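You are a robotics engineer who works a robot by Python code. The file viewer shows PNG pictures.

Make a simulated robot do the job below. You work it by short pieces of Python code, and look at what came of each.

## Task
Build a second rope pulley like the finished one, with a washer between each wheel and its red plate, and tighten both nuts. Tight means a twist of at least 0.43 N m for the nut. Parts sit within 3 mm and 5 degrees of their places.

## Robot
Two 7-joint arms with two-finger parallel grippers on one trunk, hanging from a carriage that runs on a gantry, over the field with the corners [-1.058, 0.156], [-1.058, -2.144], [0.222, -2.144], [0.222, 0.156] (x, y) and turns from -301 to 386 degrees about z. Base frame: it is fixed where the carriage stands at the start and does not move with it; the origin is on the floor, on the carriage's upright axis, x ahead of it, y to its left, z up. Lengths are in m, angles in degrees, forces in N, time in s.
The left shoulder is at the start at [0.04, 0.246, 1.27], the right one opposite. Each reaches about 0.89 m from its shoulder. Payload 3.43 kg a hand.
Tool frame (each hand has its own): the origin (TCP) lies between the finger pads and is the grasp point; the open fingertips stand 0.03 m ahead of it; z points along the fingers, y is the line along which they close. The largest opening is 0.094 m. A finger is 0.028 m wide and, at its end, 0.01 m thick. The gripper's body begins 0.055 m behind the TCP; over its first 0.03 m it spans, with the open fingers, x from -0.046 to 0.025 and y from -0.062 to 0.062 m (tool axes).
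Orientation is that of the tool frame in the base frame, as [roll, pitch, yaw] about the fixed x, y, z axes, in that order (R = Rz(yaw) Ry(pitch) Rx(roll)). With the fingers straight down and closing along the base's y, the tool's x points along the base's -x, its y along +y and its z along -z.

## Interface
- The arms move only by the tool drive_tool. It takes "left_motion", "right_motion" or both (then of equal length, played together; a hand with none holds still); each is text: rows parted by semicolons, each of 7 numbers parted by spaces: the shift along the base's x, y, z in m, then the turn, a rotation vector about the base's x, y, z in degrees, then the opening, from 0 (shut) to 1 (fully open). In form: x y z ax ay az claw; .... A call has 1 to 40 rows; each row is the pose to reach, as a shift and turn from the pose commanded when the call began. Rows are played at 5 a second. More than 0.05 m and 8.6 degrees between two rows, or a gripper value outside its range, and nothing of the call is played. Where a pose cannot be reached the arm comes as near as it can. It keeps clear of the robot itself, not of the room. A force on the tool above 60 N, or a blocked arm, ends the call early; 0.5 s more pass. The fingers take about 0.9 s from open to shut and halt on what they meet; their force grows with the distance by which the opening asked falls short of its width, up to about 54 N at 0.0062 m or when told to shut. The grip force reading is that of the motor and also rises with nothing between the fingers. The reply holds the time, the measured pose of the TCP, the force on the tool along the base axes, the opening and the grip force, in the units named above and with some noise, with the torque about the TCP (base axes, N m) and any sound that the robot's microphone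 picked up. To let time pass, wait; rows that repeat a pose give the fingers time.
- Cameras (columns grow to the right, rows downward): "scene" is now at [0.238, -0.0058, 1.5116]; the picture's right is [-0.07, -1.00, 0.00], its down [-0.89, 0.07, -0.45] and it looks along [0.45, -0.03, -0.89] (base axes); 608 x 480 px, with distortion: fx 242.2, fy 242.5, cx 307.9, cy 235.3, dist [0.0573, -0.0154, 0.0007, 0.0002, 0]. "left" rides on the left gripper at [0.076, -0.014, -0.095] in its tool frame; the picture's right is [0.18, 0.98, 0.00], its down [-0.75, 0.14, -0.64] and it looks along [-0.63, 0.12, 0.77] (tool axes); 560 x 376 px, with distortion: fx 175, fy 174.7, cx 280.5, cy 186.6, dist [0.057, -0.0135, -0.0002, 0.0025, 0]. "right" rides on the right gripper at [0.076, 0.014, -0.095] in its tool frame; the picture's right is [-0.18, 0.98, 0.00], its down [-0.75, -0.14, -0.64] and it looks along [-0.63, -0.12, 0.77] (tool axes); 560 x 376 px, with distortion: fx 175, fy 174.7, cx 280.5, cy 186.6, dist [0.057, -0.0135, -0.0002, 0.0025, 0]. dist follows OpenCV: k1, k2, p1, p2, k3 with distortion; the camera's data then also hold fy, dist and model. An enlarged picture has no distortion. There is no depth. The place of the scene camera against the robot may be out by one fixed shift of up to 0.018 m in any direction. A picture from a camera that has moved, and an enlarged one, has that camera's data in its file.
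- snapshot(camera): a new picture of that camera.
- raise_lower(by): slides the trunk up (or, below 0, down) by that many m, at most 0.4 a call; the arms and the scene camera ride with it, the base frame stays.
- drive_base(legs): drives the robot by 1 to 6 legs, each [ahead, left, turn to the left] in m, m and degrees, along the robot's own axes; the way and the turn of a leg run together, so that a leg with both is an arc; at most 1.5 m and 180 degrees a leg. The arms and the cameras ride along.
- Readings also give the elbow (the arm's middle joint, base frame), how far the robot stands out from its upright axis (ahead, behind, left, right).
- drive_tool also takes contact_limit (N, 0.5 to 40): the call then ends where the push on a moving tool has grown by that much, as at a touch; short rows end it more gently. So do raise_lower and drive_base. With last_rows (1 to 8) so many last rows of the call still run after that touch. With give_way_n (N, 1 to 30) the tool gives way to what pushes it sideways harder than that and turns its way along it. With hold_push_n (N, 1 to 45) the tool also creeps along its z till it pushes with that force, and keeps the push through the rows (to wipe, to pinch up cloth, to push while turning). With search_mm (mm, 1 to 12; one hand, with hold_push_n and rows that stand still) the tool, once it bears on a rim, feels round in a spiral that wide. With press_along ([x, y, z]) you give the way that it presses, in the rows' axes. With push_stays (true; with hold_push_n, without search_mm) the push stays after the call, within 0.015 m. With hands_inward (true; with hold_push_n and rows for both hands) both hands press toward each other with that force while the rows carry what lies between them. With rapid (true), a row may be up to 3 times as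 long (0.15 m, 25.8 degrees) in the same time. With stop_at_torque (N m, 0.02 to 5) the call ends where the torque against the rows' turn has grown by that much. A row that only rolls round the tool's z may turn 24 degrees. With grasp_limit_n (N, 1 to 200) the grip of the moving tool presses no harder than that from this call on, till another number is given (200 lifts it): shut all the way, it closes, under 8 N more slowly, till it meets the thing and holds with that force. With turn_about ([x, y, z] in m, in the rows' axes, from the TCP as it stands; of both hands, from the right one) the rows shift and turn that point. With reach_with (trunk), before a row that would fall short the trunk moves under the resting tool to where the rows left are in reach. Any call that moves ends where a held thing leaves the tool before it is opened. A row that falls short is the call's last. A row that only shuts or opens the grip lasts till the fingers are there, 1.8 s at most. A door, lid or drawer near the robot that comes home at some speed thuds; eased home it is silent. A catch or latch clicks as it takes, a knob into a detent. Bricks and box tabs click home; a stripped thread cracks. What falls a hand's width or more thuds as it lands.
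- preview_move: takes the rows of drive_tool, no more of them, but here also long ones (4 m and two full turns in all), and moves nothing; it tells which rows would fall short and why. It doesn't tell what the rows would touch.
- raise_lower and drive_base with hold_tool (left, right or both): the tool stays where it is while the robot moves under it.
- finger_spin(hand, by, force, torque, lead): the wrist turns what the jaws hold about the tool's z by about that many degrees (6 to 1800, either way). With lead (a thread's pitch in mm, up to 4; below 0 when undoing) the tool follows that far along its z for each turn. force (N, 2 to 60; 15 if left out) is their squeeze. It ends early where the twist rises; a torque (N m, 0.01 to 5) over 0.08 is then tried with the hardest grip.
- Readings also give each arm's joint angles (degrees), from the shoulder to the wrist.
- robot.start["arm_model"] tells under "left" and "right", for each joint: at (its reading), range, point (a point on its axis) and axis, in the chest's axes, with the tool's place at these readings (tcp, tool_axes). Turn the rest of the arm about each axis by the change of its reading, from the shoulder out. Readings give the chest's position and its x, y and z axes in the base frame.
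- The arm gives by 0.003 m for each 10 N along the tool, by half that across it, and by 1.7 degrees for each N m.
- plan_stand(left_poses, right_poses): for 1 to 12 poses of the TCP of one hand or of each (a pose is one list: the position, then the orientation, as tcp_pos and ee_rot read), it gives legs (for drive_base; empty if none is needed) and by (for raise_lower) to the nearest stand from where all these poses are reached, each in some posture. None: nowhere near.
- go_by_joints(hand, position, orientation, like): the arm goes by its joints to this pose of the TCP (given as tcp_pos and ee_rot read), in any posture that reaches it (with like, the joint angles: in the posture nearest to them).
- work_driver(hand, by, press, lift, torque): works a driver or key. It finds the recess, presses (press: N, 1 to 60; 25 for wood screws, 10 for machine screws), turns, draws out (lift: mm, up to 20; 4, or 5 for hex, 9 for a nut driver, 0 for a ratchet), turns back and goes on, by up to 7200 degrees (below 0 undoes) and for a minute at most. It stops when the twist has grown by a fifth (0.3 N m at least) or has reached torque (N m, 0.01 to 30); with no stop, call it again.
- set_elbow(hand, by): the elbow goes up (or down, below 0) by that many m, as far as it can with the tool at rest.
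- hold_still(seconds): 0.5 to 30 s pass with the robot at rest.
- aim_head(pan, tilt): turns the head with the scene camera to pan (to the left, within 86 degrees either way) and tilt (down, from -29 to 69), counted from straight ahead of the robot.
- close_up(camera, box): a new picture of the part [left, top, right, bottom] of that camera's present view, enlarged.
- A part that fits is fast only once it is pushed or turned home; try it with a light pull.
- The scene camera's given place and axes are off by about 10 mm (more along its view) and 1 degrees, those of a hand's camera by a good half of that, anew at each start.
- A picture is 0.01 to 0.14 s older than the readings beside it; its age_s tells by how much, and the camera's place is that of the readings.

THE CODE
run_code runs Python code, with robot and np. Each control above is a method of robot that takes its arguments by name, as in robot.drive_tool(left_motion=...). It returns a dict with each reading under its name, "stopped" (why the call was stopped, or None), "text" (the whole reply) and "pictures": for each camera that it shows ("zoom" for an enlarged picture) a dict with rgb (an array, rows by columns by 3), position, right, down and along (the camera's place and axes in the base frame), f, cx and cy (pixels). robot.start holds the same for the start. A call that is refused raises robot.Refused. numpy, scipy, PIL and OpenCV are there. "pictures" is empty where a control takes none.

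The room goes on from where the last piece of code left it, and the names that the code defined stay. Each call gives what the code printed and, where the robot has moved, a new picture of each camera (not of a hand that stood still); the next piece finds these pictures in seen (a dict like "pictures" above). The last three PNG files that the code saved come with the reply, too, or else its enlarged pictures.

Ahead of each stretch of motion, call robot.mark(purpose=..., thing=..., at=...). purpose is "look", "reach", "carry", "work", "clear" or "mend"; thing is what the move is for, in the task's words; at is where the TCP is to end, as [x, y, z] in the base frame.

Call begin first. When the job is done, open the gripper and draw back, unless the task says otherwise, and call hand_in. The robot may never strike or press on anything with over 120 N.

Request:
begin()

```text
The code runs in /workdir/runs/start0.
clock: 0.0
left_tcp_pos: [0.5968, 0.2895, 1.0988]
left_ee_rot: [180.0, 0.0, -180.0]
left_ft_force: [-0.8, -0.4, 1.3]
left_ft_torque: [-0.02, 0.01, 0.01]
left_gripper_width: 0.094
left_finger_force: 0.3
left_joint angles: [111.4, -22.7, 112.7, 70.2, 83.7, 23.3, -134.9]
left_elbow: [0.3466, 0.1419, 1.3764]
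right_tcp_pos: [0.4865, -0.2456, 1.1541]
right_ee_rot: [-180.0, 0.0, 179.9]
right_ft_force: [0.0, 0.0, -0.5]
right_ft_torque: [0.04, 0.0, 0.01]
right_gripper_width: 0.0938
right_finger_force: 0.2
right_joint angles: [127.3, 39.7, -115.9, 102.4, -83.6, 27.1, 147.7]
right_elbow: [0.2711, -0.4389, 1.4281]
trunk travel left (down, up): [-0.583, 0.198]
robot x, y, heading: [-0.0016, -0.0014, -0.1]
stands out: [0.65, 0.094, 0.376, 0.521]
chest position: [0.0009, -0.0006, 1.2704]
chest axes: [[1.0, 0.0, 0.0], [0.0, 1.0, 0.0], [0.0, 0.0, 1.0]]
head pan, tilt: [-4.2, 63.0]
at 0 s; pictures: scene, right, left
```

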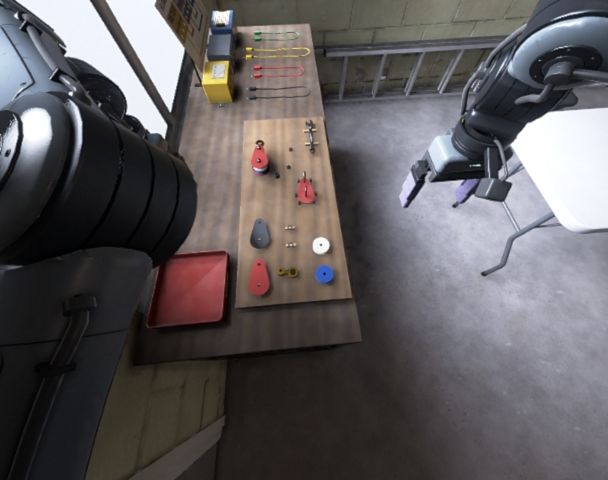

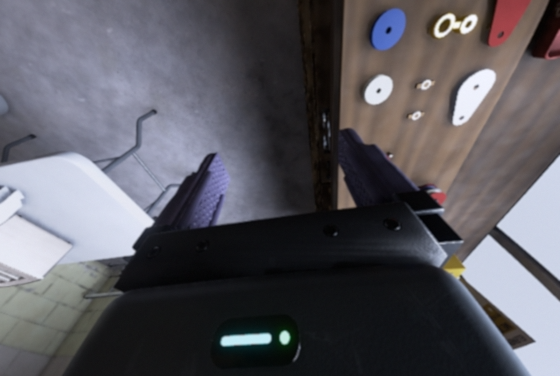

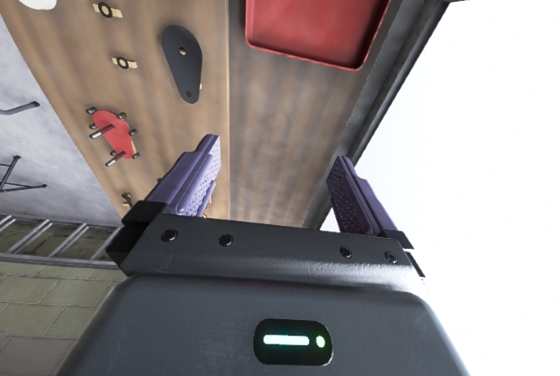

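```python
from PIL import Image
import json
print(robot.start.keys())
print(robot.start['arm_model'])
def save(p,name):
    Image.fromarray(p['rgb']).save(name)
def cu(cam,box,name=None):
    r=robot.close_up(camera=cam,box=box)
    p=r['pictures']['zoom']
    if name: save(p,name)
    return p
z0=cu('scene',[230,110,360,310],'z0.png')
print({k:v for k,v in z0.items() if k!='rgb'}, z0['rgb'].shape)
z1=cu('scene',[240,130,300,185],'z1.png')
z2=cu('scene',[275,155,335,215],'z2.png')
print({k:v for k,v in robot.start['pictures']['scene'].items() if k!='rgb'})
```

```text
dict_keys(['stopped', 'text', 'clock', 'left_tcp_pos', 'left_ee_rot', 'left_ft_force', 'left_ft_torque', 'left_gripper_width', 'left_finger_force', 'left_joint angles', 'left_elbow', 'right_tcp_pos', 'right_ee_rot', 'right_ft_force', 'right_ft_torque', 'right_gripper_width', 'right_finger_force', 'right_joint angles', 'right_elbow', 'trunk travel left (down, up)', 'robot x, y, heading', 'stands out', 'chest position', 'chest axes', 'head pan, tilt', 'pictures', 'arm_model'])
{'left': {'at': [111.43, -22.67, 112.73, 70.18, 83.65, 23.27, -134.85], 'range': [[-66.0, 170.0], [-23.0, 147.0], [-147.0, 147.0], [2.0, 144.0], [-84.0, 84.0], [-115.0, 115.0], [-172.0, 172.0]], 'point': [[0.04, 0.1732, 0.0], [0.04, 0.2462, 0.0], [0.1273, 0.207, 0.0343], [0.3458, 0.1422, 0.1071], [0.5742, 0.3114, 0.0906], [0.5959, 0.2895, 0.0188], [0.5959, 0.2895, -0.0362]], 'axis': [[0.0, -1.0, 0.0], [-0.3654, 0.0, 0.9308], [-0.8589, 0.3855, -0.3372], [-0.1984, 0.3565, 0.913], [-0.6479, 0.6512, -0.3951], [0.7089, 0.7053, -0.0002], [0.0001, 0.0001, 1.0]], 'slides': [False, False, False, False, False, False, False], 'tcp': [0.5959, 0.2895, -0.1712], 'tool_axes': [[-1.0, 0.0, 0.0001], [0.0, 1.0, -0.0001], [-0.0001, -0.0001, -1.0]]}, 'right':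 {'at': [127.28, 39.74, -115.91, 102.35, -83.65, 27.07, 147.67], 'range': [[-66.0, 170.0], [-23.0, 147.0], [-147.0, 147.0], [2.0, 144.0], [-84.0, 84.0], [-115.0, 115.0], [-172.0, 172.0]], 'point': [[0.04, -0.1732, 0.0], [0.04, -0.2462, 0.0], [0.1022, -0.3112, 0.0474], [0.2699, -0.4412, 0.1578], [0.456, -0.2261, 0.1441], [0.4861, -0.2452, 0.0745], [0.486, -0.2452, 0.0195]], 'axis': [[0.0, -1.0, 0.0], [0.6057, 0.0, -0.7957], [0.6118, -0.6393, 0.4657], [-0.3226, 0.3359, 0.8849], [0.7522, -0.4766, 0.4551], [0.5354, 0.8446, -0.0005], [-0.0003, -0.0004, -1.0]], 'slides': [False, False, False, False, False, False, False], 'tcp': [0.486, -0.2453, -0.1155], 'tool_axes': [[-1.0, 0.0007, 0.0003], [0.0007, 1.0, -0.0004], [-0.0003, -0.0004, -1.0]]}}
{'position': array([ 0.238 , -0.0058,  1.5116]), 'right': array([-0.0736, -0.9973,  0.    ]), 'down': array([-0.8883,  0.0655, -0.4546]), 'along': array([ 0.4533, -0.0334, -0.8907]), 'f': 588.0, 'cx': 334.9, 'cy': 299.9, 'age_s': 0.032} (480, 608, 3)
{'position': array([ 0.238 , -0.0058,  1.5116]), 'right': array([-0.0736, -0.9973,  0.    ]), 'down': array([-0.8883,  0.0655, -0.4546]), 'along': array([ 0.4533, -0.0334, -0.8907]), 'f': 242.2, 'cx': 307.9, 'cy': 235.3, 'fy': 242.5, 'dist': array([ 0.0573, -0.0154,  0.0007,  0.0002,  0.    ]), 'model': 'radial', 'age_s': 0.032}
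at 0 s; pictures: z0.png, z1.png, z2.png
```

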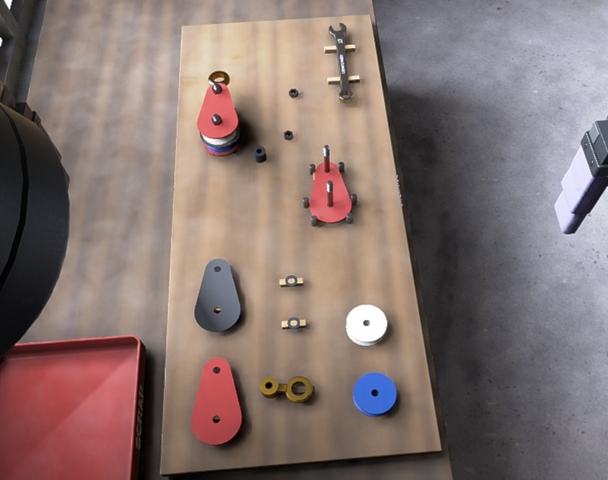

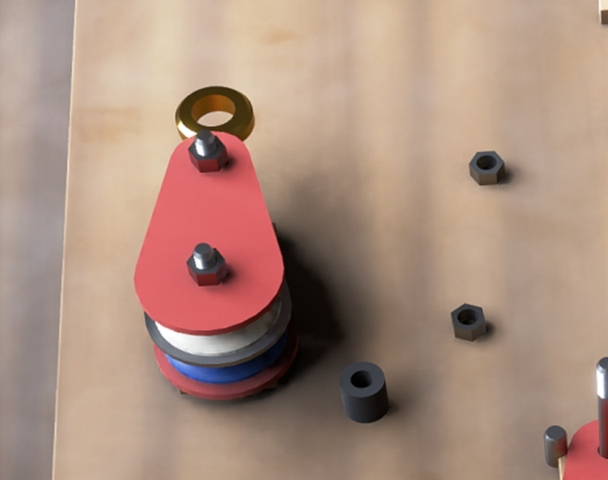

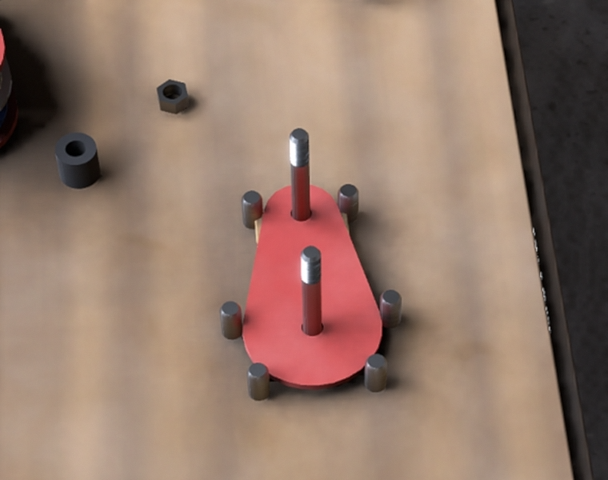

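```python
z1=cu('scene',[245,137,277,181],'z0.png')
z2=cu('scene',[243,212,340,300],'z1.png')
z3=cu('scene',[285,113,335,160],'z2.png')
for c in ['left','right']:
    print({k:v for k,v in robot.start['pictures'][c].items() if k!='rgb'})
```

```text
{'position': array([0.5198, 0.2757, 1.1934]), 'right': array([-1.844e-01,  9.828e-01, -9.000e-04]), 'down': array([0.7534, 0.1419, 0.6421]), 'along': array([ 0.6312,  0.1177, -0.7667]), 'f': 175.0, 'cx': 280.5, 'cy': 186.6, 'fy': 174.7, 'dist': array([ 0.057 , -0.0135, -0.0002,  0.0025,  0.    ]), 'model': 'radial', 'age_s': 0.034}
{'position': array([ 0.4099, -0.2304,  1.2496]), 'right': array([ 0.1847,  0.9828, -0.0014]), 'down': array([ 0.7533, -0.1407,  0.6425]), 'along': array([ 0.6313, -0.1197, -0.7663]), 'f': 175.0, 'cx': 280.5, 'cy': 186.6, 'fy': 174.7, 'dist': array([ 0.057 , -0.0135, -0.0002,  0.0025,  0.    ]), 'model': 'radial', 'age_s': 0.036}
at 0 s; pictures: z0.png, z1.png, z2.png
```

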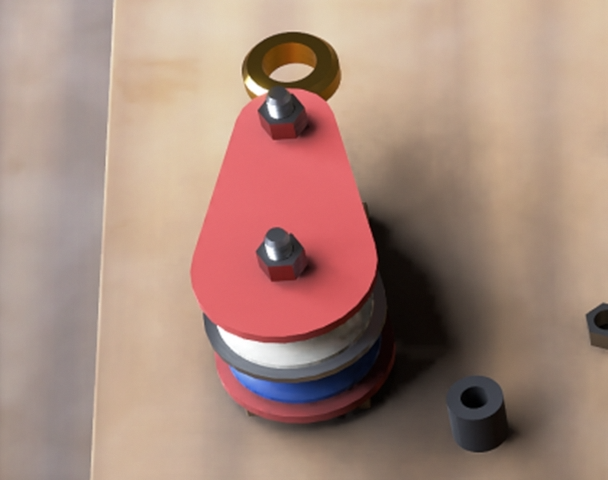

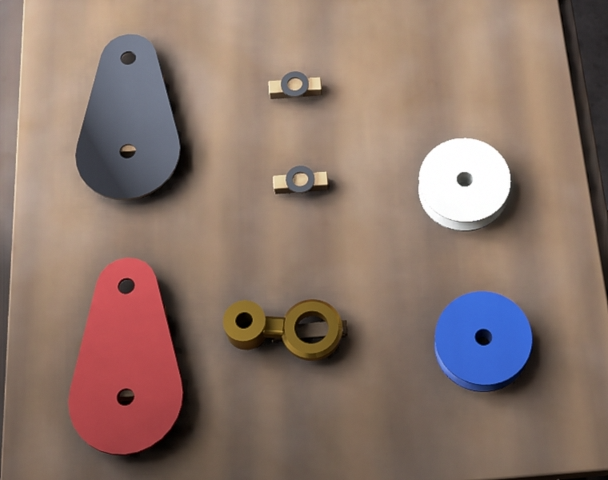

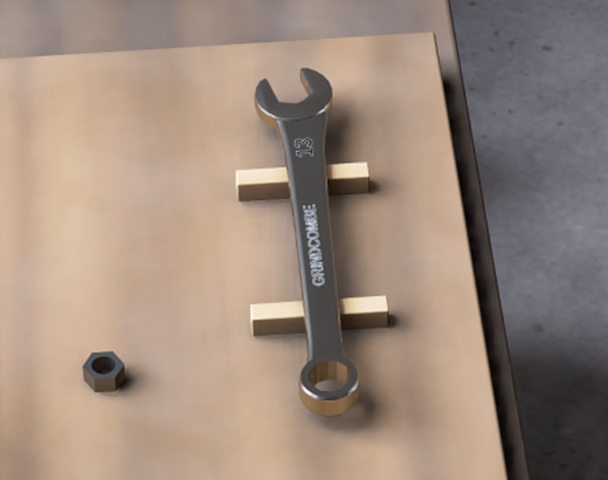

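```python
zl0=cu('left',[70,0,230,120],'z0.png')
zl1=cu('left',[70,95,160,175],'z1.png')
zr0=cu('right',[350,0,530,135],'z2.png')
```

```text
at 0 s; pictures: z0.png, z1.png, z2.png
```

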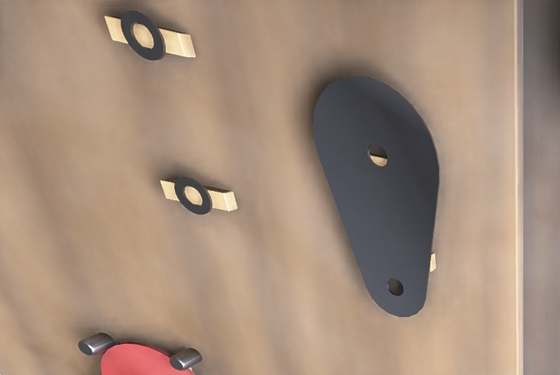

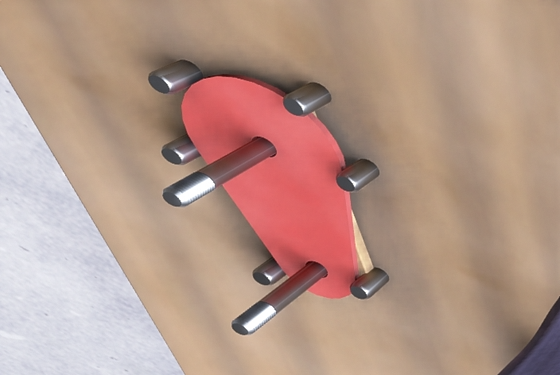

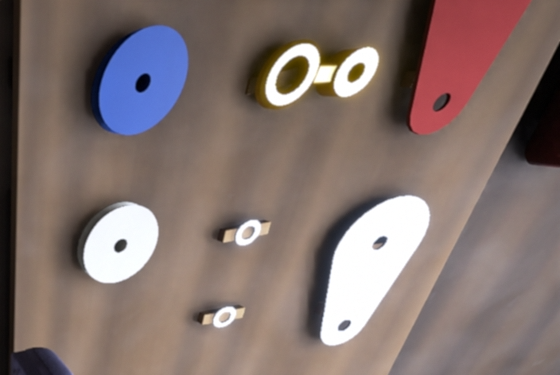

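```python
import cv2
np.set_printoptions(precision=4,suppress=True,linewidth=160)
def ray(p,u,v):
    if 'dist' in p:
        K=np.array([[p['f'],0,p['cx']],[0,p['fy'],p['cy']],[0,0,1]])
        x,y=cv2.undistortPoints(np.array([[[u,v]]],float),K,np.array(p['dist'],float))[0,0]
    else:
        x=(u-p['cx'])/p['f']; y=(v-p['cy'])/p['f']
    d=np.array(p['along'])+x*np.array(p['right'])+y*np.array(p['down'])
    return np.array(p['position']),d/np.linalg.norm(d)
def tri(*obs):
    A=np.zeros((3,3));b=np.zeros(3);R=[]
    for p,u,v in obs:
        o,d=ray(p,u,v);M=np.eye(3)-np.outer(d,d);A+=M;b+=M@o;R.append((o,M))
    X=np.linalg.solve(A,b)
    return X,[round(float(np.linalg.norm(M@(X-o)))*1000,1) for o,M in R]
def onz(p,u,v,z):
    o,d=ray(p,u,v); return o+d*(z-o[2])/d[2]
def proj(p,X):
    d=np.array(X)-p['position']; z=d@p['along']; x=d@p['right']/z; y=d@p['down']/z
    if 'dist' in p:
        k1,k2,p1,p2,k3=p['dist']; r2=x*x+y*y; s=1+k1*r2+k2*r2*r2
        x,y=x*s+2*p1*x*y+p2*(r2+2*x*x), y*s+p1*(r2+2*y*y)+2*p2*x*y
        return np.array([p['cx']+p['f']*x,p['cy']+p['fy']*y])
    return np.array([p['cx']+p['f']*x,p['cy']+p['f']*y])
zj=cu('scene',[275,155,335,215])
zf=cu('scene',[240,130,300,185])
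print('w near',tri((z2,301,179),(zl0,143,35),(zr0,248,232)))
print('w far',tri((z2,294.5,83),(zl0,193,195),(zr0,225,316)))
print('grey big',tri((z2,128,151),(zl0,377,155),(zr0,380,242)))
print('grey small',tri((z2,128,57.5),(zl0,395,287),(zr0,344,325)))
print('red small',tri((z2,126,286),(zr0,441,102)))
print('white',tri((z2,464.5,179),(zr0,120.5,246)))
print('blue',tri((z2,483.5,337),(zr0,143,83)))
print('eye small',tri((z2,244,320),(zr0,356,71)))
print('eye big',tri((z2,312,326),(zr0,292,74)))
print('boltA top',tri((zj,311,253),(zl1,175,198)))
print('boltA bot',tri((zj,313,329),(zl1,265,147)))
print('boltB top',tri((zj,299,134),(zl1,241,327)))
print('boltB bot',tri((zj,301,215),(zl1,317,270)))
```

```text
w near (array([0.5418, 0.0298, 0.8469]), [9.4, 5.1, 5.8])
w far (array([0.6015, 0.0307, 0.8472]), [9.7, 4.8, 6.1])
grey big (array([0.5666, 0.1249, 0.8465]), [9.1, 4.8, 5.9])
grey small (array([0.6265, 0.1256, 0.8465]), [9.1, 4.5, 5.9])
red small (array([0.4824, 0.1131, 0.8653]), [3.0, 3.0])
white (array([ 0.5241, -0.0654,  0.8777]), [3.1, 3.1])
blue (array([ 0.4391, -0.0663,  0.8776]), [1.8, 1.8])
eye small (array([0.4571, 0.0521, 0.873 ]), [2.9, 2.9])
eye big (array([0.4519, 0.0182, 0.8718]), [2.9, 2.9])
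boltA top (array([ 0.7268, -0.0352,  0.8851]), [4.5, 4.5])
boltA bot (array([ 0.7262, -0.0354,  0.8351]), [4.6, 4.6])
boltB top (array([ 0.7881, -0.0349,  0.8852]), [4.7, 4.7])
boltB bot (array([ 0.7875, -0.0348,  0.835 ]), [4.3, 4.3])
at 0 s; pictures: 011_zoom.png, 012_zoom.png
```

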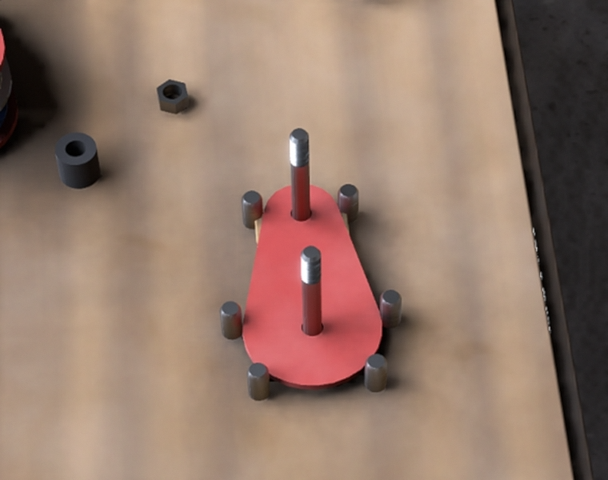

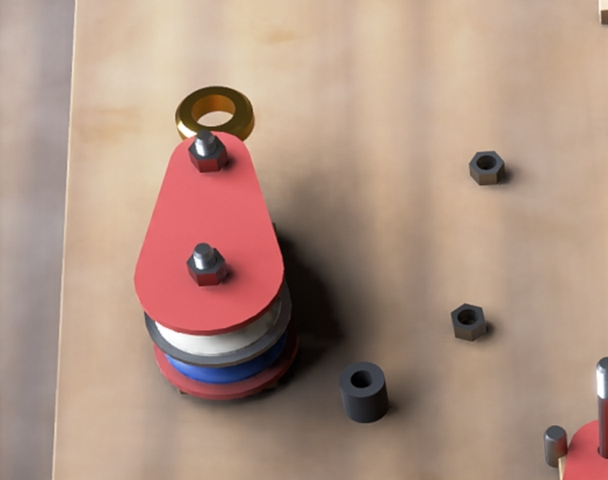

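```python
from scipy.spatial.transform import Rotation as Rot
from scipy.optimize import least_squares
AM=robot.start['arm_model']
def fk(hand,q):
    m=AM[hand]; R=np.eye(3); t=np.zeros(3); pts=[]
    for i in range(7):
        a=np.array(m['axis'][i]);a=a/np.linalg.norm(a);p=np.array(m['point'][i])
        pts.append(R@p+t)
        Ri=Rot.from_rotvec(a*np.radians(q[i]-m['at'][i])).as_matrix()
        t=R@(p-Ri@p)+t; R=R@Ri
    return R@np.array(m['tcp'])+t, R@np.array(m['tool_axes']).T, pts
def Rtool(psi): # psi=0: start orientation
    return Rot.from_euler('z',psi,degrees=True).as_matrix()@np.diag([-1.,1,-1])
def ik(hand,P,Rd,q0=None,margin=0):
    m=AM[hand]; rg=np.array(m['range']); lo=rg[:,0]+margin; hi=rg[:,1]-margin
    q0=np.clip(np.array(m['at'] if q0 is None else q0,float),lo+.1,hi-.1)
    def f(q):
        p,R,_=fk(hand,q)
        return np.r_[(p-P)*1000,np.degrees(Rot.from_matrix(R@Rd.T).as_rotvec())*3,(q-q0)*0.002]
    s=least_squares(f,q0,bounds=(lo,hi),max_nfev=60)
    return s.x,np.linalg.norm(s.fun[:6])
for n,(u,v,z) in dict(nut1=(468,316,.83),nut2=(486,162,.83),sp=(362,378,.84),finA=(204,250,.885),finB=(204,137,.885)).items():
    print(n,onz(zf,u,v,z))
print('red big',onz(z2,126,397,.84),'blue',onz(z2,483.5,337,.84),'white',onz(z2,464.5,179,.84),'eye',onz(z2,244,320,.84),onz(z2,312,326,.84))
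for z in [.84,.85,.86,.87]: print(z,onz(zf,215,107,z))
print('spanner',onz(z3,329,377,.84),onz(z3,291,90,.84))
poses=[[0.42,0.12,0.87,180,0,180],[0.44,-0.07,0.86,180,0,-90],[0.54,0.03,0.86,180,0,-90],[0.727,-0.035,0.95,180,0,-90],[0.727,-0.035,0.87,180,0,180],[0.79,-0.035,0.95,180,0,180],[0.93,0.02,0.85,180,0,180],[0.93,0.02,0.95,180,0,180]]
print(robot.plan_stand(left_poses=poses)['text'])
print(robot.plan_stand(right_poses=poses)['text'])
```

```text
nut1 [0.8731 0.0183 0.83  ]
nut2 [0.9605 0.0071 0.83  ]
sp [0.8341 0.0618 0.84  ]
finA [0.8633 0.1178 0.885 ]
finB [0.9244 0.1189 0.885 ]
red big [0.4345 0.1177 0.84  ] blue [ 0.4529 -0.0692  0.84  ] white [ 0.5446 -0.0682  0.84  ] eye [0.4715 0.0562 0.84  ] [0.4655 0.0205 0.84  ]
0.84 [0.9915 0.1234 0.84  ]
0.85 [0.9803 0.1215 0.85  ]
0.86 [0.9691 0.1196 0.86  ]
0.87 [0.9578 0.1177 0.87  ]
spanner [ 0.9375 -0.0744  0.84  ] [ 1.0908 -0.0721  0.84  ]
legs: [[0.2192, 0.0, 0.0], [0.0, 0.0, -60.0]]
by: 0.1
legs: [[0.2192, 0.075, 0.0], [0.0, 0.0, 60.0]]
by: 0.1
at 0 s; pictures: scene
```

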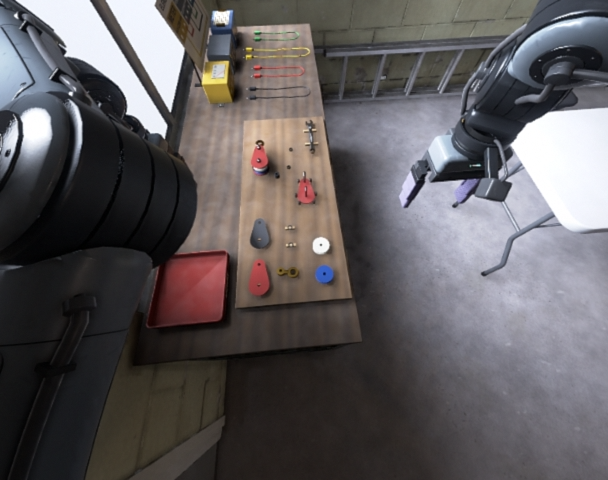

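```python
import time,itertools
T=dict(red=[0.43,0.12],blue=[0.45,-0.07],white=[.54,-.07],grey=[.565,.125],A=[.727,-.035],B=[.79,-.035],sp=[.834,.062],nut2=[.96,.007])
def tochest(P,st):
    x,y,h,dz=st
    Rz=Rot.from_euler('z',-h,degrees=True).as_matrix()
    return Rz@(np.array(P)-[x,y,1.2704+dz]),Rz
def ikm(hand,P,Rd,q0):
    # max-margin posture, tool yaw free
    rg=np.array(AM[hand]['range']); mid=rg.mean(1); half=(rg[:,1]-rg[:,0])/2
    def f(q):
        p,R,_=fk(hand,np.r_[q,0])
        return np.r_[(p-P)*1000,(R[:,2]-Rd[:,2])*300,((q-mid[:6])/half[:6])**4*0.5]
    s=least_squares(f,np.clip(q0[:6],rg[:6,0]+1,rg[:6,1]-1),bounds=(rg[:6,0],rg[:6,1]),max_nfev=40)
    return s.x,np.linalg.norm(s.fun[:6]),np.min(half[:6]-abs(s.x-mid[:6]))
t0=time.time()
for st in [(.22,0,-60,.1),(.22,-.1,-60,.1),(.22,0,-60,0.03),(.22,-.1,-45,0.05),(.22,0,-75,0.1),(.22,0,-75,0.16),(.22,.1,-75,0.1)]:
    out=[]
    for n,xy in T.items():
        w=[]
        for z in (.855,.95):
            P,Rz=tochest(xy+[z],st)
            q,e,m=ikm('left',P,Rz@Rtool(0),np.array([60,40,60,80,30,0,0.]))
            w.append('%d'%m if e<1 else 'X%d'%e)
        out.append(n+':'+'/'.join(w))
    print(st,out,round(time.time()-t0))
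```

```text
(0.22, 0, -60, 0.1) ['red:X27/X38', 'blue:X103/X95', 'white:X49/X44', 'grey:9/X10', 'A:12/9', 'B:14/15', 'sp:17/19', 'nut2:12/18'] 0
(0.22, -0.1, -60, 0.1) ['red:0/X53', 'blue:X58/X59', 'white:X10/X19', 'grey:0/3', 'A:18/17', 'B:17/22', 'sp:16/21', 'nut2:14/20'] 1
(0.22, 0, -60, 0.03) ['red:X16/X107', 'blue:X95/X114', 'white:X46/X51', 'grey:1/X65', 'A:9/12', 'B:15/15', 'sp:21/24', 'nut2:16/17'] 1
(0.22, -0.1, -45, 0.05) ['red:X15/X75', 'blue:X78/X101', 'white:X42/X46', 'grey:9/X24', 'A:10/10', 'B:10/11', 'sp:18/23', 'nut2:10/13'] 2
(0.22, 0, -75, 0.1) ['red:X18/X52', 'blue:X70/X66', 'white:X12/X14', 'grey:X3/X7', 'A:17/15', 'B:18/21', 'sp:13/22', 'nut2:14/17'] 2
(0.22, 0, -75, 0.16) ['red:X46/X24', 'blue:X75/X64', 'white:X14/X8', 'grey:7/X15', 'A:18/17', 'B:18/17', 'sp:13/17', 'nut2:16/15'] 2
(0.22, 0.1, -75, 0.1) ['red:X50/X54', 'blue:X95/X91', 'white:X32/X30', 'grey:4/X19', 'A:13/16', 'B:18/20', 'sp:18/20', 'nut2:13/16'] 3
at 0 s; pictures: none, as the robot has not moved
```

```python
rng=np.random.default_rng(0)
rgL=np.array(AM['left']['range'])
seeds=[np.array([60,40,60,80,30,0,0.]),np.array(AM['left']['at']),np.array([90,60,100,100,40,0,0.]),np.array([30,60,30,100,0,-60,0.]),np.array([30,30,0,80,0,60,0.]),np.array([120,30,130,110,40,20,0.])]
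t0=time.time()
MAP={}
for dz in (-0.50,-0.40):
    print('z rel',dz, 'cols y:',np.arange(0.65,-0.16,-0.1))
    for x in np.arange(0.65,0.04,-0.1):
        row=[]
        for y in np.arange(0.65,-0.16,-0.1):
            best=(-1,None)
            for s in seeds[:4]:
                q,e,m=ikm('left',np.array([x,y,dz]),Rtool(0),s)
                if e<1 and m>best[0]: best=(m,q)
            MAP[(round(x,2),round(y,2),dz)]=best
            row.append('%3d'%best[0])
        print('%.2f'%x,' '.join(row))
print(time.time()-t0)
for k in [(0.45,0.25,-.5),(0.25,0.25,-.5),(0.25,0.45,-.5),(0.45,0.45,-.5),(0.45,0.05,-.5)]: print(k,MAP[k])
```

```text
z rel -0.5 cols y: [ 0.65  0.55  0.45  0.35  0.25  0.15  0.05 -0.05 -0.15]
0.65  -1  -1  -1  26  26  19  -1  -1  -1
0.55  -1  34  27  22  20  19  14   7  -1
0.45  29  23  17  15  15  15  17  11   2
0.35  22  24  14  14  14  14  15  16   8
0.25  21  21  16  17  19  19  16  15  14
0.15  20  19  17  14  10  12  19  15  15
0.05  18  15  17   9   6   9  17  15  15
z rel -0.4 cols y: [ 0.65  0.55  0.45  0.35  0.25  0.15  0.05 -0.05 -0.15]
0.65  -1  -1  28  18  16  17  11  -1  -1
0.55  25  20  19   7   5   5   8   5  -1
0.45  21  22  14   5   0   0   1   4   1
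0.35  23  24  15   4  -1  -1  -1   0   4
0.25  26  25  17   6   3   2  -1  -1   1
0.15  28  22   8  -1  -1  -1   2  -1   0
0.05  33  19   3  -1  -1  -1   2  -1   0
11.770491361618042
(0.45, 0.25, -0.5) (np.float64(15.116054182999477), array([  4.3803,   4.2304,  -8.8889,  94.9311,  29.4179, -99.8839]))
(0.25, 0.25, -0.5) (np.float64(19.23855971233023), array([-28.3491,  12.591 , -14.788 , 124.7614,  41.4949, -95.5572]))
(0.25, 0.45, -0.5) (np.float64(16.755391848167193), array([ 78.6585,  -6.2446, 127.8066, 112.5041,  56.9273, -24.6505]))
(0.45, 0.45, -0.5) (np.float64(17.4296556402156), array([ 10.0949,   4.6201,  27.1556,  86.4667,  -4.2121, -97.5703]))
(0.45, 0.05, -0.5) (np.float64(17.024618198255112), array([ 11.1174,  -3.1675, -31.6514,  86.1987,  23.3113, -97.9754]))
at 0 s; pictures: none, as the robot has not moved
```

```python
t0=time.time()
for st in [(.22,0,-60,.15),(.22,-.1,-60,.15),(.22,-.2,-60,.15),(.22,-.1,-45,0.12),(.22,-.2,-45,0.12),(.22,-.1,-75,0.15),(.22,0,-90,0.15)]:
    out=[];qs=[]
    for n,xy in T.items():
        w=[]
        for z in (.855,.94):
            P,Rz=tochest(xy+[z],st)
            best=(-1,None)
            for s in seeds[:3]+[np.array([78,-6,127,112,57,-24,0.])]:
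                q,e,m=ikm('left',P,Rz@Rtool(0),s)
                if e<1 and m>best[0]: best=(m,q)
            w.append('%d'%best[0])
        qs.append((n,None if best[1] is None else best[1].round().astype(int).tolist()))
        out.append(n+':'+'/'.join(w))
    print(st,out,round(time.time()-t0)); print('    ',qs)
```

```text
(0.22, 0, -60, 0.15) ['red:18/3', 'blue:0/-1', 'white:-1/-1', 'grey:17/7', 'A:11/13', 'B:18/18', 'sp:21/23', 'nut2:24/23'] 1
     [('red', [132, 116, 122, 141, 41, -63]), ('blue', None), ('white', None), ('grey', [65, -1, 140, 135, 72, -52]), ('A', [86, -10, 131, 115, 52, -20]), ('B', [83, -5, 124, 104, 58, -15]), ('sp', [80, 11, 123, 99, 61, -14]), ('nut2', [80, 22, 123, 67, 60, 2])]
(0.22, -0.1, -60, 0.15) ['red:23/8', 'blue:13/-1', 'white:8/5', 'grey:26/11', 'A:18/19', 'B:22/22', 'sp:17/21', 'nut2:22/22'] 3
     [('red', [123, 108, 115, 135, 50, -45]), ('blue', None), ('white', [165, 108, 140, 137, -59, -52]), ('grey', [138, 81, 112, 132, 24, -33]), ('A', [79, 1, 127, 118, 61, -27]), ('B', [79, 7, 124, 108, 61, -20]), ('sp', [78, 26, 125, 98, 62, -14]), ('nut2', [78, 32, 124, 69, 61, 0])]
(0.22, -0.2, -60, 0.15) ['red:30/19', 'blue:18/3', 'white:19/5', 'grey:33/22', 'A:17/18', 'B:19/20', 'sp:20/19', 'nut2:19/18'] 5
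     [('red', [117, 106, 108, 124, 54, -30]), ('blue', [136, 107, 120, 141, 30, -60]), ('white', [148, 88, 124, 139, -3, -47]), ('grey', [131, 85, 102, 121, 40, -21]), ('A', [74, 19, 129, 116, 66, -28]), ('B', [78, 24, 127, 106, 62, -19]), ('sp', [75, 42, 128, 91, 63, -12]), ('nut2', [71, 42, 124, 63, 65, -3])]
(0.22, -0.1, -45, 0.12) ['red:14/-1', 'blue:0/-1', 'white:-1/-1', 'grey:17/7', 'A:10/11', 'B:14/14', 'sp:22/23', 'nut2:22/22'] 6
     [('red', None), ('blue', None), ('white', None), ('grey', [75, 10, 135, 137, 69, -40]), ('A', [94, -12, 134, 117, 49, -14]), ('B', [91, -9, 127, 106, 54, -9]), ('sp', [86, 6, 121, 97, 61, -8]), ('nut2', [83, 15, 120, 63, 61, 7])]
(0.22, -0.2, -45, 0.12) ['red:21/7', 'blue:13/-1', 'white:8/2', 'grey:26/13', 'A:18/21', 'B:23/24', 'sp:20/24', 'nut2:22/23'] 8
     [('red', [131, 87, 103, 137, 45, -34]), ('blue', None), ('white', [83, -16, 144, 142, 53, -46]), ('grey', [136, 67, 115, 131, 22, -22]), ('A', [87, 0, 126, 118, 59, -19]), ('B', [86, 3, 122, 107, 60, -12]), ('sp', [86, 21, 122, 94, 60, -6]), ('nut2', [83, 26, 122, 62, 61, 8])]
(0.22, -0.1, -75, 0.15) ['red:20/15', 'blue:18/2', 'white:18/4', 'grey:31/17', 'A:20/21', 'B:20/17', 'sp:26/33', 'nut2:16/18'] 9
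     [('red', [117, 120, 110, 128, 61, -37]), ('blue', [145, 114, 118, 141, 27, -69]), ('white', [63, -12, 143, 138, 69, -60]), ('grey', [130, 94, 100, 126, 47, -29]), ('A', [139, 69, 126, 123, 8, -17]), ('B', [77, 31, 130, 110, 62, -22]), ('sp', [134, 72, 114, 102, 23, 2]), ('nut2', [68, 50, 128, 70, 66, -6])]
(0.22, 0, -90, 0.15) ['red:15/12', 'blue:15/3', 'white:16/5', 'grey:28/14', 'A:23/21', 'B:24/26', 'sp:30/38', 'nut2:24/34'] 11
     [('red', [121, 129, 110, 131, 67, -44]), ('blue', [158, 118, 133, 140, -54, -69]), ('white', [66, -14, 142, 138, 66, -58]), ('grey', [124, 100, 107, 130, 50, -35]), ('A', [139, 71, 119, 123, 14, -17]), ('B', [132, 68, 121, 113, 19, -8]), ('sp', [131, 76, 107, 103, 32, -2]), ('nut2', [134, 78, 113, 79, 24, 18])]
at 0 s; pictures: none, as the robot has not moved
```

```python
t0=time.time()
T['span']=[1.01,-0.073]
for st in [(.22,-.27,-60,.12),(.22,-.33,-60,.10),(.22,-.33,-60,.06),(.22,-.25,-75,0.1),(.22,-.38,-45,0.08)]:
    print(st)
    for n,xy in T.items():
        w=[]
        for z in (.855,.95):
            P,Rz=tochest(xy+[z],st)
            q,e,m=ikm('left',P,Rz@Rtool(0),np.array([120,70,110,110,40,-10,0.]))
            p,R,pts=fk('left',np.r_[q,0])
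            Rw=Rz.T@R; psi=np.degrees(np.arctan2(-Rw[1,0],-Rw[0,0]))
            w.append(('%d'%m if e<1 else 'X%d'%e, q.round().astype(int).tolist(),int(psi)))
        print('   ',n,w)
```

```text
(0.22, -0.27, -60, 0.12)
    red [('34', [117, 113, 112, 106, 47, -21], -117), ('20', [113, 104, 99, 119, 64, -20], -111)]
    blue [('16', [139, 108, 110, 127, 33, -47], -118), ('0', [132, 100, 103, 144, 56, -46], -100)]
    white [('17', [143, 94, 116, 126, 14, -39], -138), ('2', [129, 77, 117, 142, 32, -38], -135)]
    grey [('39', [126, 96, 107, 103, 38, -14], -136), ('27', [125, 85, 93, 116, 53, -13], -133)]
    A [('24', [144, 80, 122, 108, 4, -10], -154), ('23', [133, 59, 118, 121, 22, -8], -161)]
    B [('21', [146, 80, 126, 99, -1, -1], -155), ('26', [132, 58, 121, 111, 21, 1], -167)]
    sp [('27', [142, 84, 119, 82, 9, 13], -154), ('34', [129, 67, 112, 94, 30, 11], -166)]
    nut2 [('7', [162, 97, 137, 54, -32, 24], -129), ('15', [111, 64, 132, 72, 32, 25], 176)]
    span [('X31', [170, 101, 147, 55, -44, 13], -123), ('10', [94, 55, 137, 60, 45, 25], 154)]
(0.22, -0.33, -60, 0.1)
    red [('29', [119, 113, 100, 99, 54, -16], -122), ('17', [104, 106, 103, 111, 66, -13], -115)]
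    blue [('18', [131, 105, 107, 126, 43, -39], -114), ('2', [113, 97, 111, 141, 62, -34], -100)]
    white [('19', [137, 91, 109, 125, 29, -32], -133), ('4', [128, 77, 103, 139, 46, -29], -127)]
    grey [('37', [128, 98, 96, 96, 47, -9], -139), ('23', [122, 89, 88, 107, 61, -8], -135)]
    A [('31', [138, 78, 115, 105, 17, -5], -153), ('26', [127, 60, 109, 117, 36, -4], -158)]
    B [('28', [140, 77, 119, 97, 12, 3], -156), ('35', [127, 59, 112, 108, 34, 3], -165)]
    sp [('32', [137, 85, 112, 76, 21, 17], -158), ('42', [127, 70, 104, 87, 41, 14], -167)]
    nut2 [('14', [155, 93, 129, 53, -17, 33], -138), ('27', [131, 72, 119, 68, 24, 32], -172)]
    span [('X5', [40, 61, 147, 15, 65, 4], 117), ('13', [96, 62, 133, 57, 48, 27], 157)]
(0.22, -0.33, -60, 0.06)
    red [('23', [116, 110, 98, 104, 60, -16], -119), ('13', [92, 104, 109, 115, 71, -9], -112)]
    blue [('11', [131, 101, 101, 132, 52, -38], -109), ('X13', [170, 97, 42, 144, 76, -28], -96)]
    white [('12', [134, 85, 107, 131, 35, -31], -131), ('0', [79, 63, 130, 144, 76, -27], -124)]
    grey [('31', [125, 94, 94, 101, 52, -9], -137), ('17', [125, 86, 79, 111, 67, -6], -134)]
    A [('33', [134, 70, 113, 111, 24, -5], -156), ('23', [124, 54, 104, 121, 44, -3], -158)]
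    B [('30', [135, 69, 116, 102, 20, 3], -160), ('32', [123, 53, 107, 111, 43, 4], -167)]
    sp [('37', [132, 78, 110, 82, 30, 15], -163), ('35', [126, 66, 99, 90, 48, 14], -170)]
    nut2 [('19', [142, 83, 128, 62, 1, 33], -154), ('34', [124, 66, 113, 70, 41, 29], 176)]
    span [('2', [68, 61, 145, 40, 58, 18], 141), ('22', [110, 60, 124, 63, 45, 30], 162)]
(0.22, -0.25, -75, 0.1)
    red [('20', [115, 127, 103, 101, 59, -21], -121), ('17', [98, 122, 110, 114, 67, -14], -111)]
    blue [('17', [134, 116, 102, 127, 53, -44], -115), ('1', [106, 114, 117, 143, 67, -37], -94)]
    white [('17', [135, 99, 106, 126, 37, -37], -137), ('2', [128, 89, 98, 141, 56, -34], -125)]
    grey [('31', [120, 110, 100, 99, 53, -15], -140), ('18', [107, 102, 100, 111, 66, -12], -134)]
    A [('35', [134, 83, 108, 108, 28, -11], -161), ('23', [121, 68, 104, 120, 46, -10], -162)]
    B [('35', [135, 81, 109, 100, 26, -3], -166), ('32', [126, 67, 102, 111, 42, -2], -169)]
    sp [('38', [132, 91, 102, 80, 37, 8], -170), ('32', [126, 79, 93, 91, 52, 6], -173)]
    nut2 [('31', [139, 92, 110, 60, 23, 27], -175), ('39', [128, 78, 102, 71, 44, 21], 172)]
    span [('21', [149, 92, 122, 55, -1, 33], -163), ('33', [129, 74, 113, 68, 32, 29], 170)]
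(0.22, -0.38, -45, 0.08)
    red [('35', [127, 95, 96, 104, 48, -12], -120), ('20', [124, 86, 85, 115, 63, -10], -116)]
    blue [('13', [137, 90, 109, 130, 31, -36], -115), ('X1', [62, 56, 146, 144, 84, -34], -108)]
    white [('16', [141, 79, 117, 127, 15, -28], -133), ('3', [124, 58, 114, 141, 38, -24], -132)]
    grey [('39', [131, 83, 103, 99, 36, -3], -134), ('32', [126, 71, 93, 110, 51, -1], -134)]
    A [('18', [144, 72, 128, 105, -1, 0], -146), ('26', [117, 43, 120, 116, 38, 0], -162)]
    B [('12', [148, 75, 134, 95, -11, 7], -144), ('24', [115, 41, 122, 105, 39, 7], -171)]
    sp [('16', [147, 81, 131, 75, -8, 22], -137), ('27', [116, 56, 119, 84, 40, 19], -170)]
    nut2 [('X1', [55, 58, 147, 19, 63, 17], 135), ('14', [100, 55, 133, 57, 46, 30], 166)]
    span [('X12', [63, 52, 147, 20, 58, 24], 132), ('10', [92, 49, 137, 46, 52, 33], 150)]
at 0 s; pictures: none, as the robot has not moved
```

```python
a=cu('right',[0,100,200,300],'z0.png')
b=cu('scene',[400,0,608,300],'z1.png')
S0=robot.start['pictures']['scene'];R0=robot.start['pictures']['right']
print(onz(S0,570,230,.74),onz(S0,515,145,.74),onz(R0,85,155,.74),onz(R0,20,190,.74),onz(R0,20,190,.9),onz(R0,20,190,1.1))
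```

```text
[ 0.5851 -0.9415  0.74  ] [ 0.9939 -0.9395  0.74  ] [ 0.5859 -0.8997  0.74  ] [ 0.6697 -1.2578  0.74  ] [ 0.5881 -0.9352  0.9   ] [ 0.4862 -0.532   1.1   ]
at 0 s; pictures: z0.png, z1.png
```

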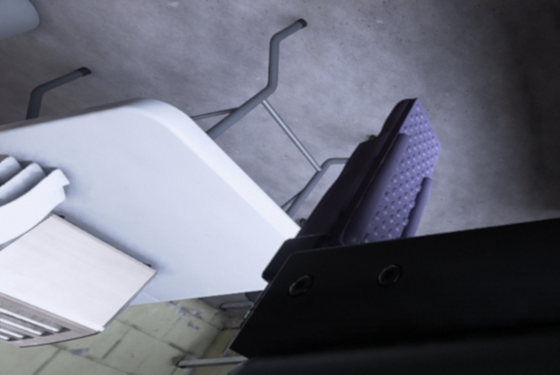

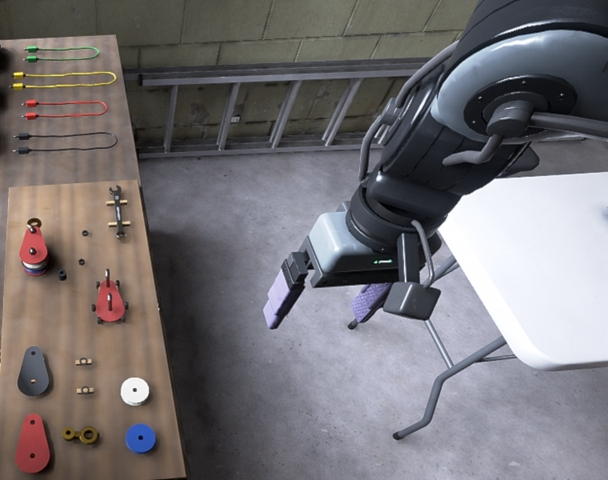

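```python
LOG=[]
def show(r,h='left'):
    print('t',r['clock'],'stop:',r['stopped'],'pos',r[h+'_tcp_pos'],'rot',r[h+'_ee_rot'],'F',r[h+'_ft_force'],'T',r[h+'_ft_torque'],'w',r[h+'_gripper_width'],'gf',r[h+'_finger_force'],'q',r[h+'_joint angles'])
fl0=cu('left',[160,120,253,182]); fr0=cu('left',[300,140,393,202])
robot.mark(purpose='reach',thing='washer',at=[0.60,0.03,0.97])
r=robot.raise_lower(by=0.11); show(r)
r=robot.drive_base(legs=[[0.379,-0.114,-75]]); print(r['text'])
last=r
```

```text
t 1.9 stop: None pos [0.5953, 0.2887, 1.208] rot [180.0, 0.0, -180.0] F [0.0, -0.5, -1.0] T [0.04, -0.02, -0.01] w 0.094 gf 0.1 q [111.4, -22.7, 112.7, 70.1, 83.7, 23.2, -134.8]
clock: 5.4
left_tcp_pos: [0.6547, -0.7991, 1.2082]
left_ee_rot: [179.9, -0.1, 105.2]
left_ft_force: [0.2, -0.4, 1.2]
left_ft_torque: [0.03, -0.02, -0.01]
left_gripper_width: 0.094
left_finger_force: 0.1
left_joint angles: [111.4, -22.7, 112.7, 70.1, 83.7, 23.3, -134.7]
left_elbow: [0.4458, -0.5941, 1.4853]
right_tcp_pos: [0.1099, -0.8342, 1.2644]
right_ee_rot: [180.0, 0.0, 105.3]
right_ft_force: [-0.4, -1.0, -0.6]
right_ft_torque: [-0.02, -0.02, -0.01]
right_gripper_width: 0.0938
right_finger_force: 0.1
right_joint angles: [127.1, 39.9, -115.6, 102.4, -83.8, 27.0, 147.6]
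right_elbow: [-0.1335, -0.6797, 1.5383]
trunk travel left (down, up): [-0.693, 0.088]
robot x, y, heading: [0.2183, -0.3001, -74.7]
stands out: [0.651, 0.094, 0.375, 0.522]
chest position: [0.2181, -0.3009, 1.3803]
chest axes: [[0.2639, -0.9645, 0.0004], [0.9645, 0.2639, -0.0003], [0.0002, 0.0005, 1.0]]
head pan, tilt: [-4.2, 63.0]
cut short: leg 1
at 5 s; pictures: scene, right, left, 018_zoom.png, 019_zoom.png
```

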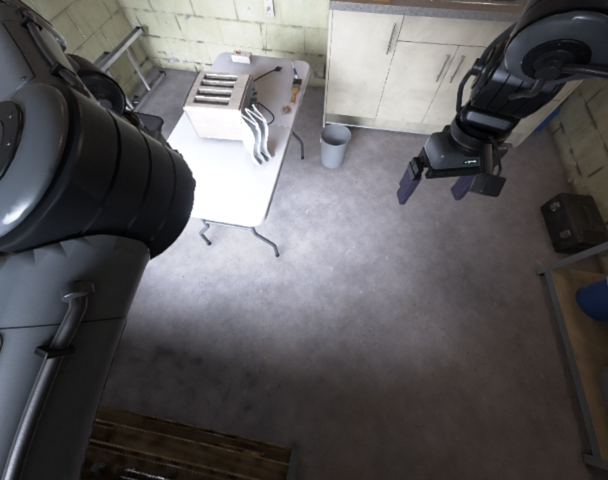

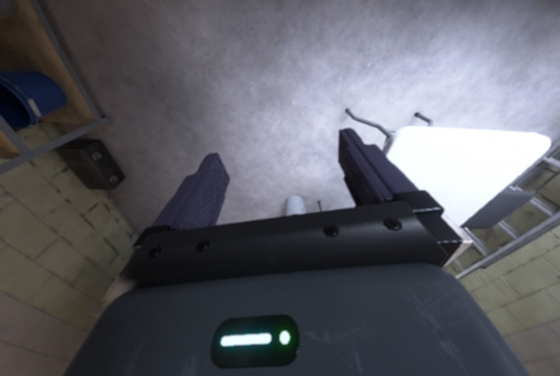

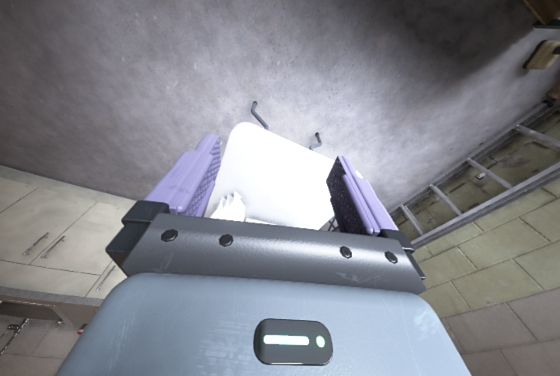

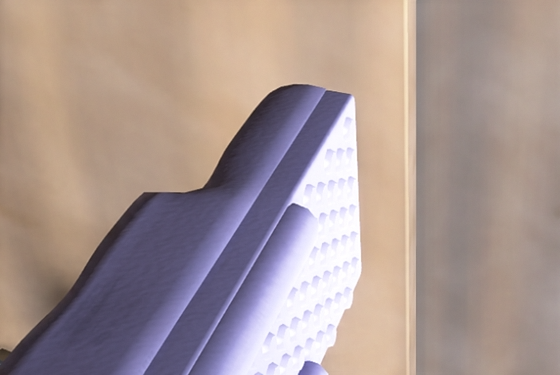

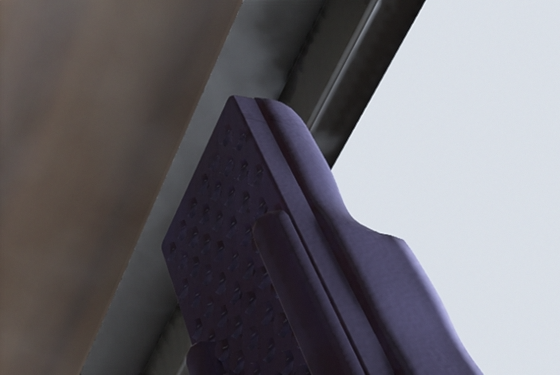

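```python
ST=(0.2183,-0.3003,-74.7,0.11)
def ikw(P,psi,seed=np.array([120,70,110,110,40,-10,0.])):
    Pc,Rz=tochest(P,ST)
    q,e,m=ikm('left',Pc,Rz@Rtool(0),seed)
    p,R,pts=fk('left',np.r_[q,0]); Rw=Rz.T@R; psi0=np.degrees(np.arctan2(-Rw[1,0],-Rw[0,0]))
    return np.r_[q,(psi-psi0+180)%360-180],e,m
P=[0.73,0.02,0.99]
q,e,m=ikw(P,90);print(q,e,m)
robot.mark(purpose='reach',thing='washer',at=P)
r=robot.go_by_joints(hand='left',position=P,orientation=[180,0,-90],like=[float(x) for x in q]); print(r['text']); last=r
```

```text
[ 126.5708   78.2728   84.5319  108.5213   58.8658   -2.5972 -111.7299] 0.00030309244187469496 25.134247956008856
clock: 9.7
left_tcp_pos: [0.7307, 0.0218, 0.9898]
left_ee_rot: [-180.0, 0.0, -89.8]
left_ft_force: [-0.1, 0.6, 0.0]
left_ft_torque: [-0.01, -0.01, -0.01]
left_gripper_width: 0.094
left_finger_force: 0.0
left_joint angles: [124.2, 78.2, 86.3, 108.7, 59.5, -2.9, -111.5]
left_elbow: [0.7999, -0.2148, 1.4028]
right_tcp_pos: [0.1115, -0.8333, 1.2647]
right_ee_rot: [180.0, 0.0, 105.3]
right_ft_force: [0.9, -0.1, 0.0]
right_ft_torque: [-0.03, -0.01, 0.01]
right_gripper_width: 0.0938
right_finger_force: 0.0
right_joint angles: [127.1, 39.8, -115.7, 102.3, -83.8, 27.0, 147.6]
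right_elbow: [-0.1335, -0.6797, 1.5383]
trunk travel left (down, up): [-0.693, 0.088]
robot x, y, heading: [0.2184, -0.2997, -74.6]
stands out: [0.539, 0.222, 0.642, 0.522]
chest position: [0.2188, -0.2994, 1.3804]
chest axes: [[0.265, -0.9642, 0.0], [0.9642, 0.265, 0.0], [0.0, 0.0, 1.0]]
head pan, tilt: [-4.2, 63.0]
at 10 s; pictures: scene, left
```

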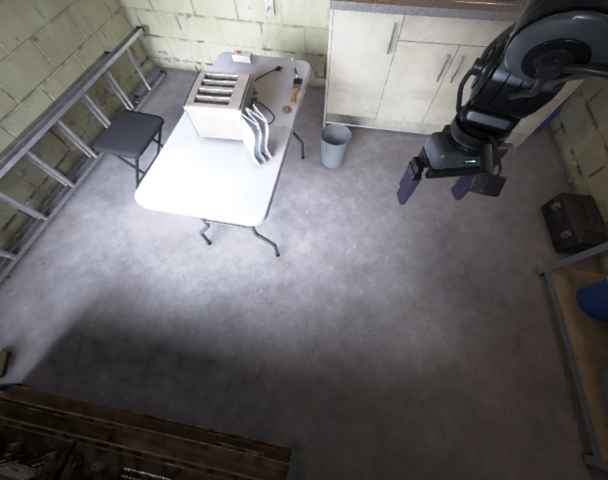

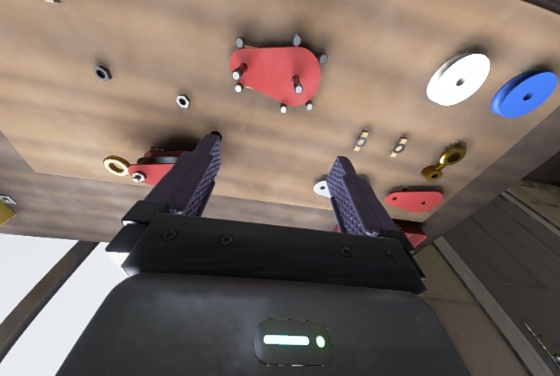

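```python
def zc(u,v,s=6,name=None,cam='left'):
    w=560/s;h=376/s
    l=min(max(u-w/2,0),560-w);t=min(max(v-h/2,0),376-h)
    r=robot.close_up(camera=cam,box=[l,t,l+w,t+h])
    p=r['pictures']['zoom']
    if name: save(p,name)
    return p
V1={}
V1['fin']=zc(152,165,5,'z0.png')
V1['jig']=zc(278,72,4.5,'z1.png')
V1['wash']=zc(380,145,6,'z2.png')
r=robot.snapshot(camera='left'); print(r.keys()); 
for k in V1: print({a:b for a,b in V1[k].items() if a!='rgb'})
```

```text
dict_keys(['stopped', 'text', 'taken', 'pictures'])
{'position': array([ 0.7431, -0.0553,  1.0858]), 'right': array([-0.9824, -0.1868, -0.0008]), 'down': array([-0.1437,  0.7526,  0.6426]), 'along': array([-0.1194,  0.6315, -0.7662]), 'f': 882.2, 'cx': 909.1, 'cy': 295.0, 'age_s': 0.033}
{'position': array([ 0.7431, -0.0553,  1.0858]), 'right': array([-0.9824, -0.1868, -0.0008]), 'down': array([-0.1437,  0.7526,  0.6426]), 'along': array([-0.1194,  0.6315, -0.7662]), 'f': 799.9, 'cx': 291.9, 'cy': 697.2, 'age_s': 0.033}
{'position': array([ 0.7431, -0.0553,  1.0858]), 'right': array([-0.9824, -0.1868, -0.0008]), 'down': array([-0.1437,  0.7526,  0.6426]), 'along': array([-0.1194,  0.6315, -0.7662]), 'f': 1060.2, 'cx': -304.0, 'cy': 435.6, 'age_s': 0.033}
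at 10 s; pictures: z0.png, z1.png, z2.png
```

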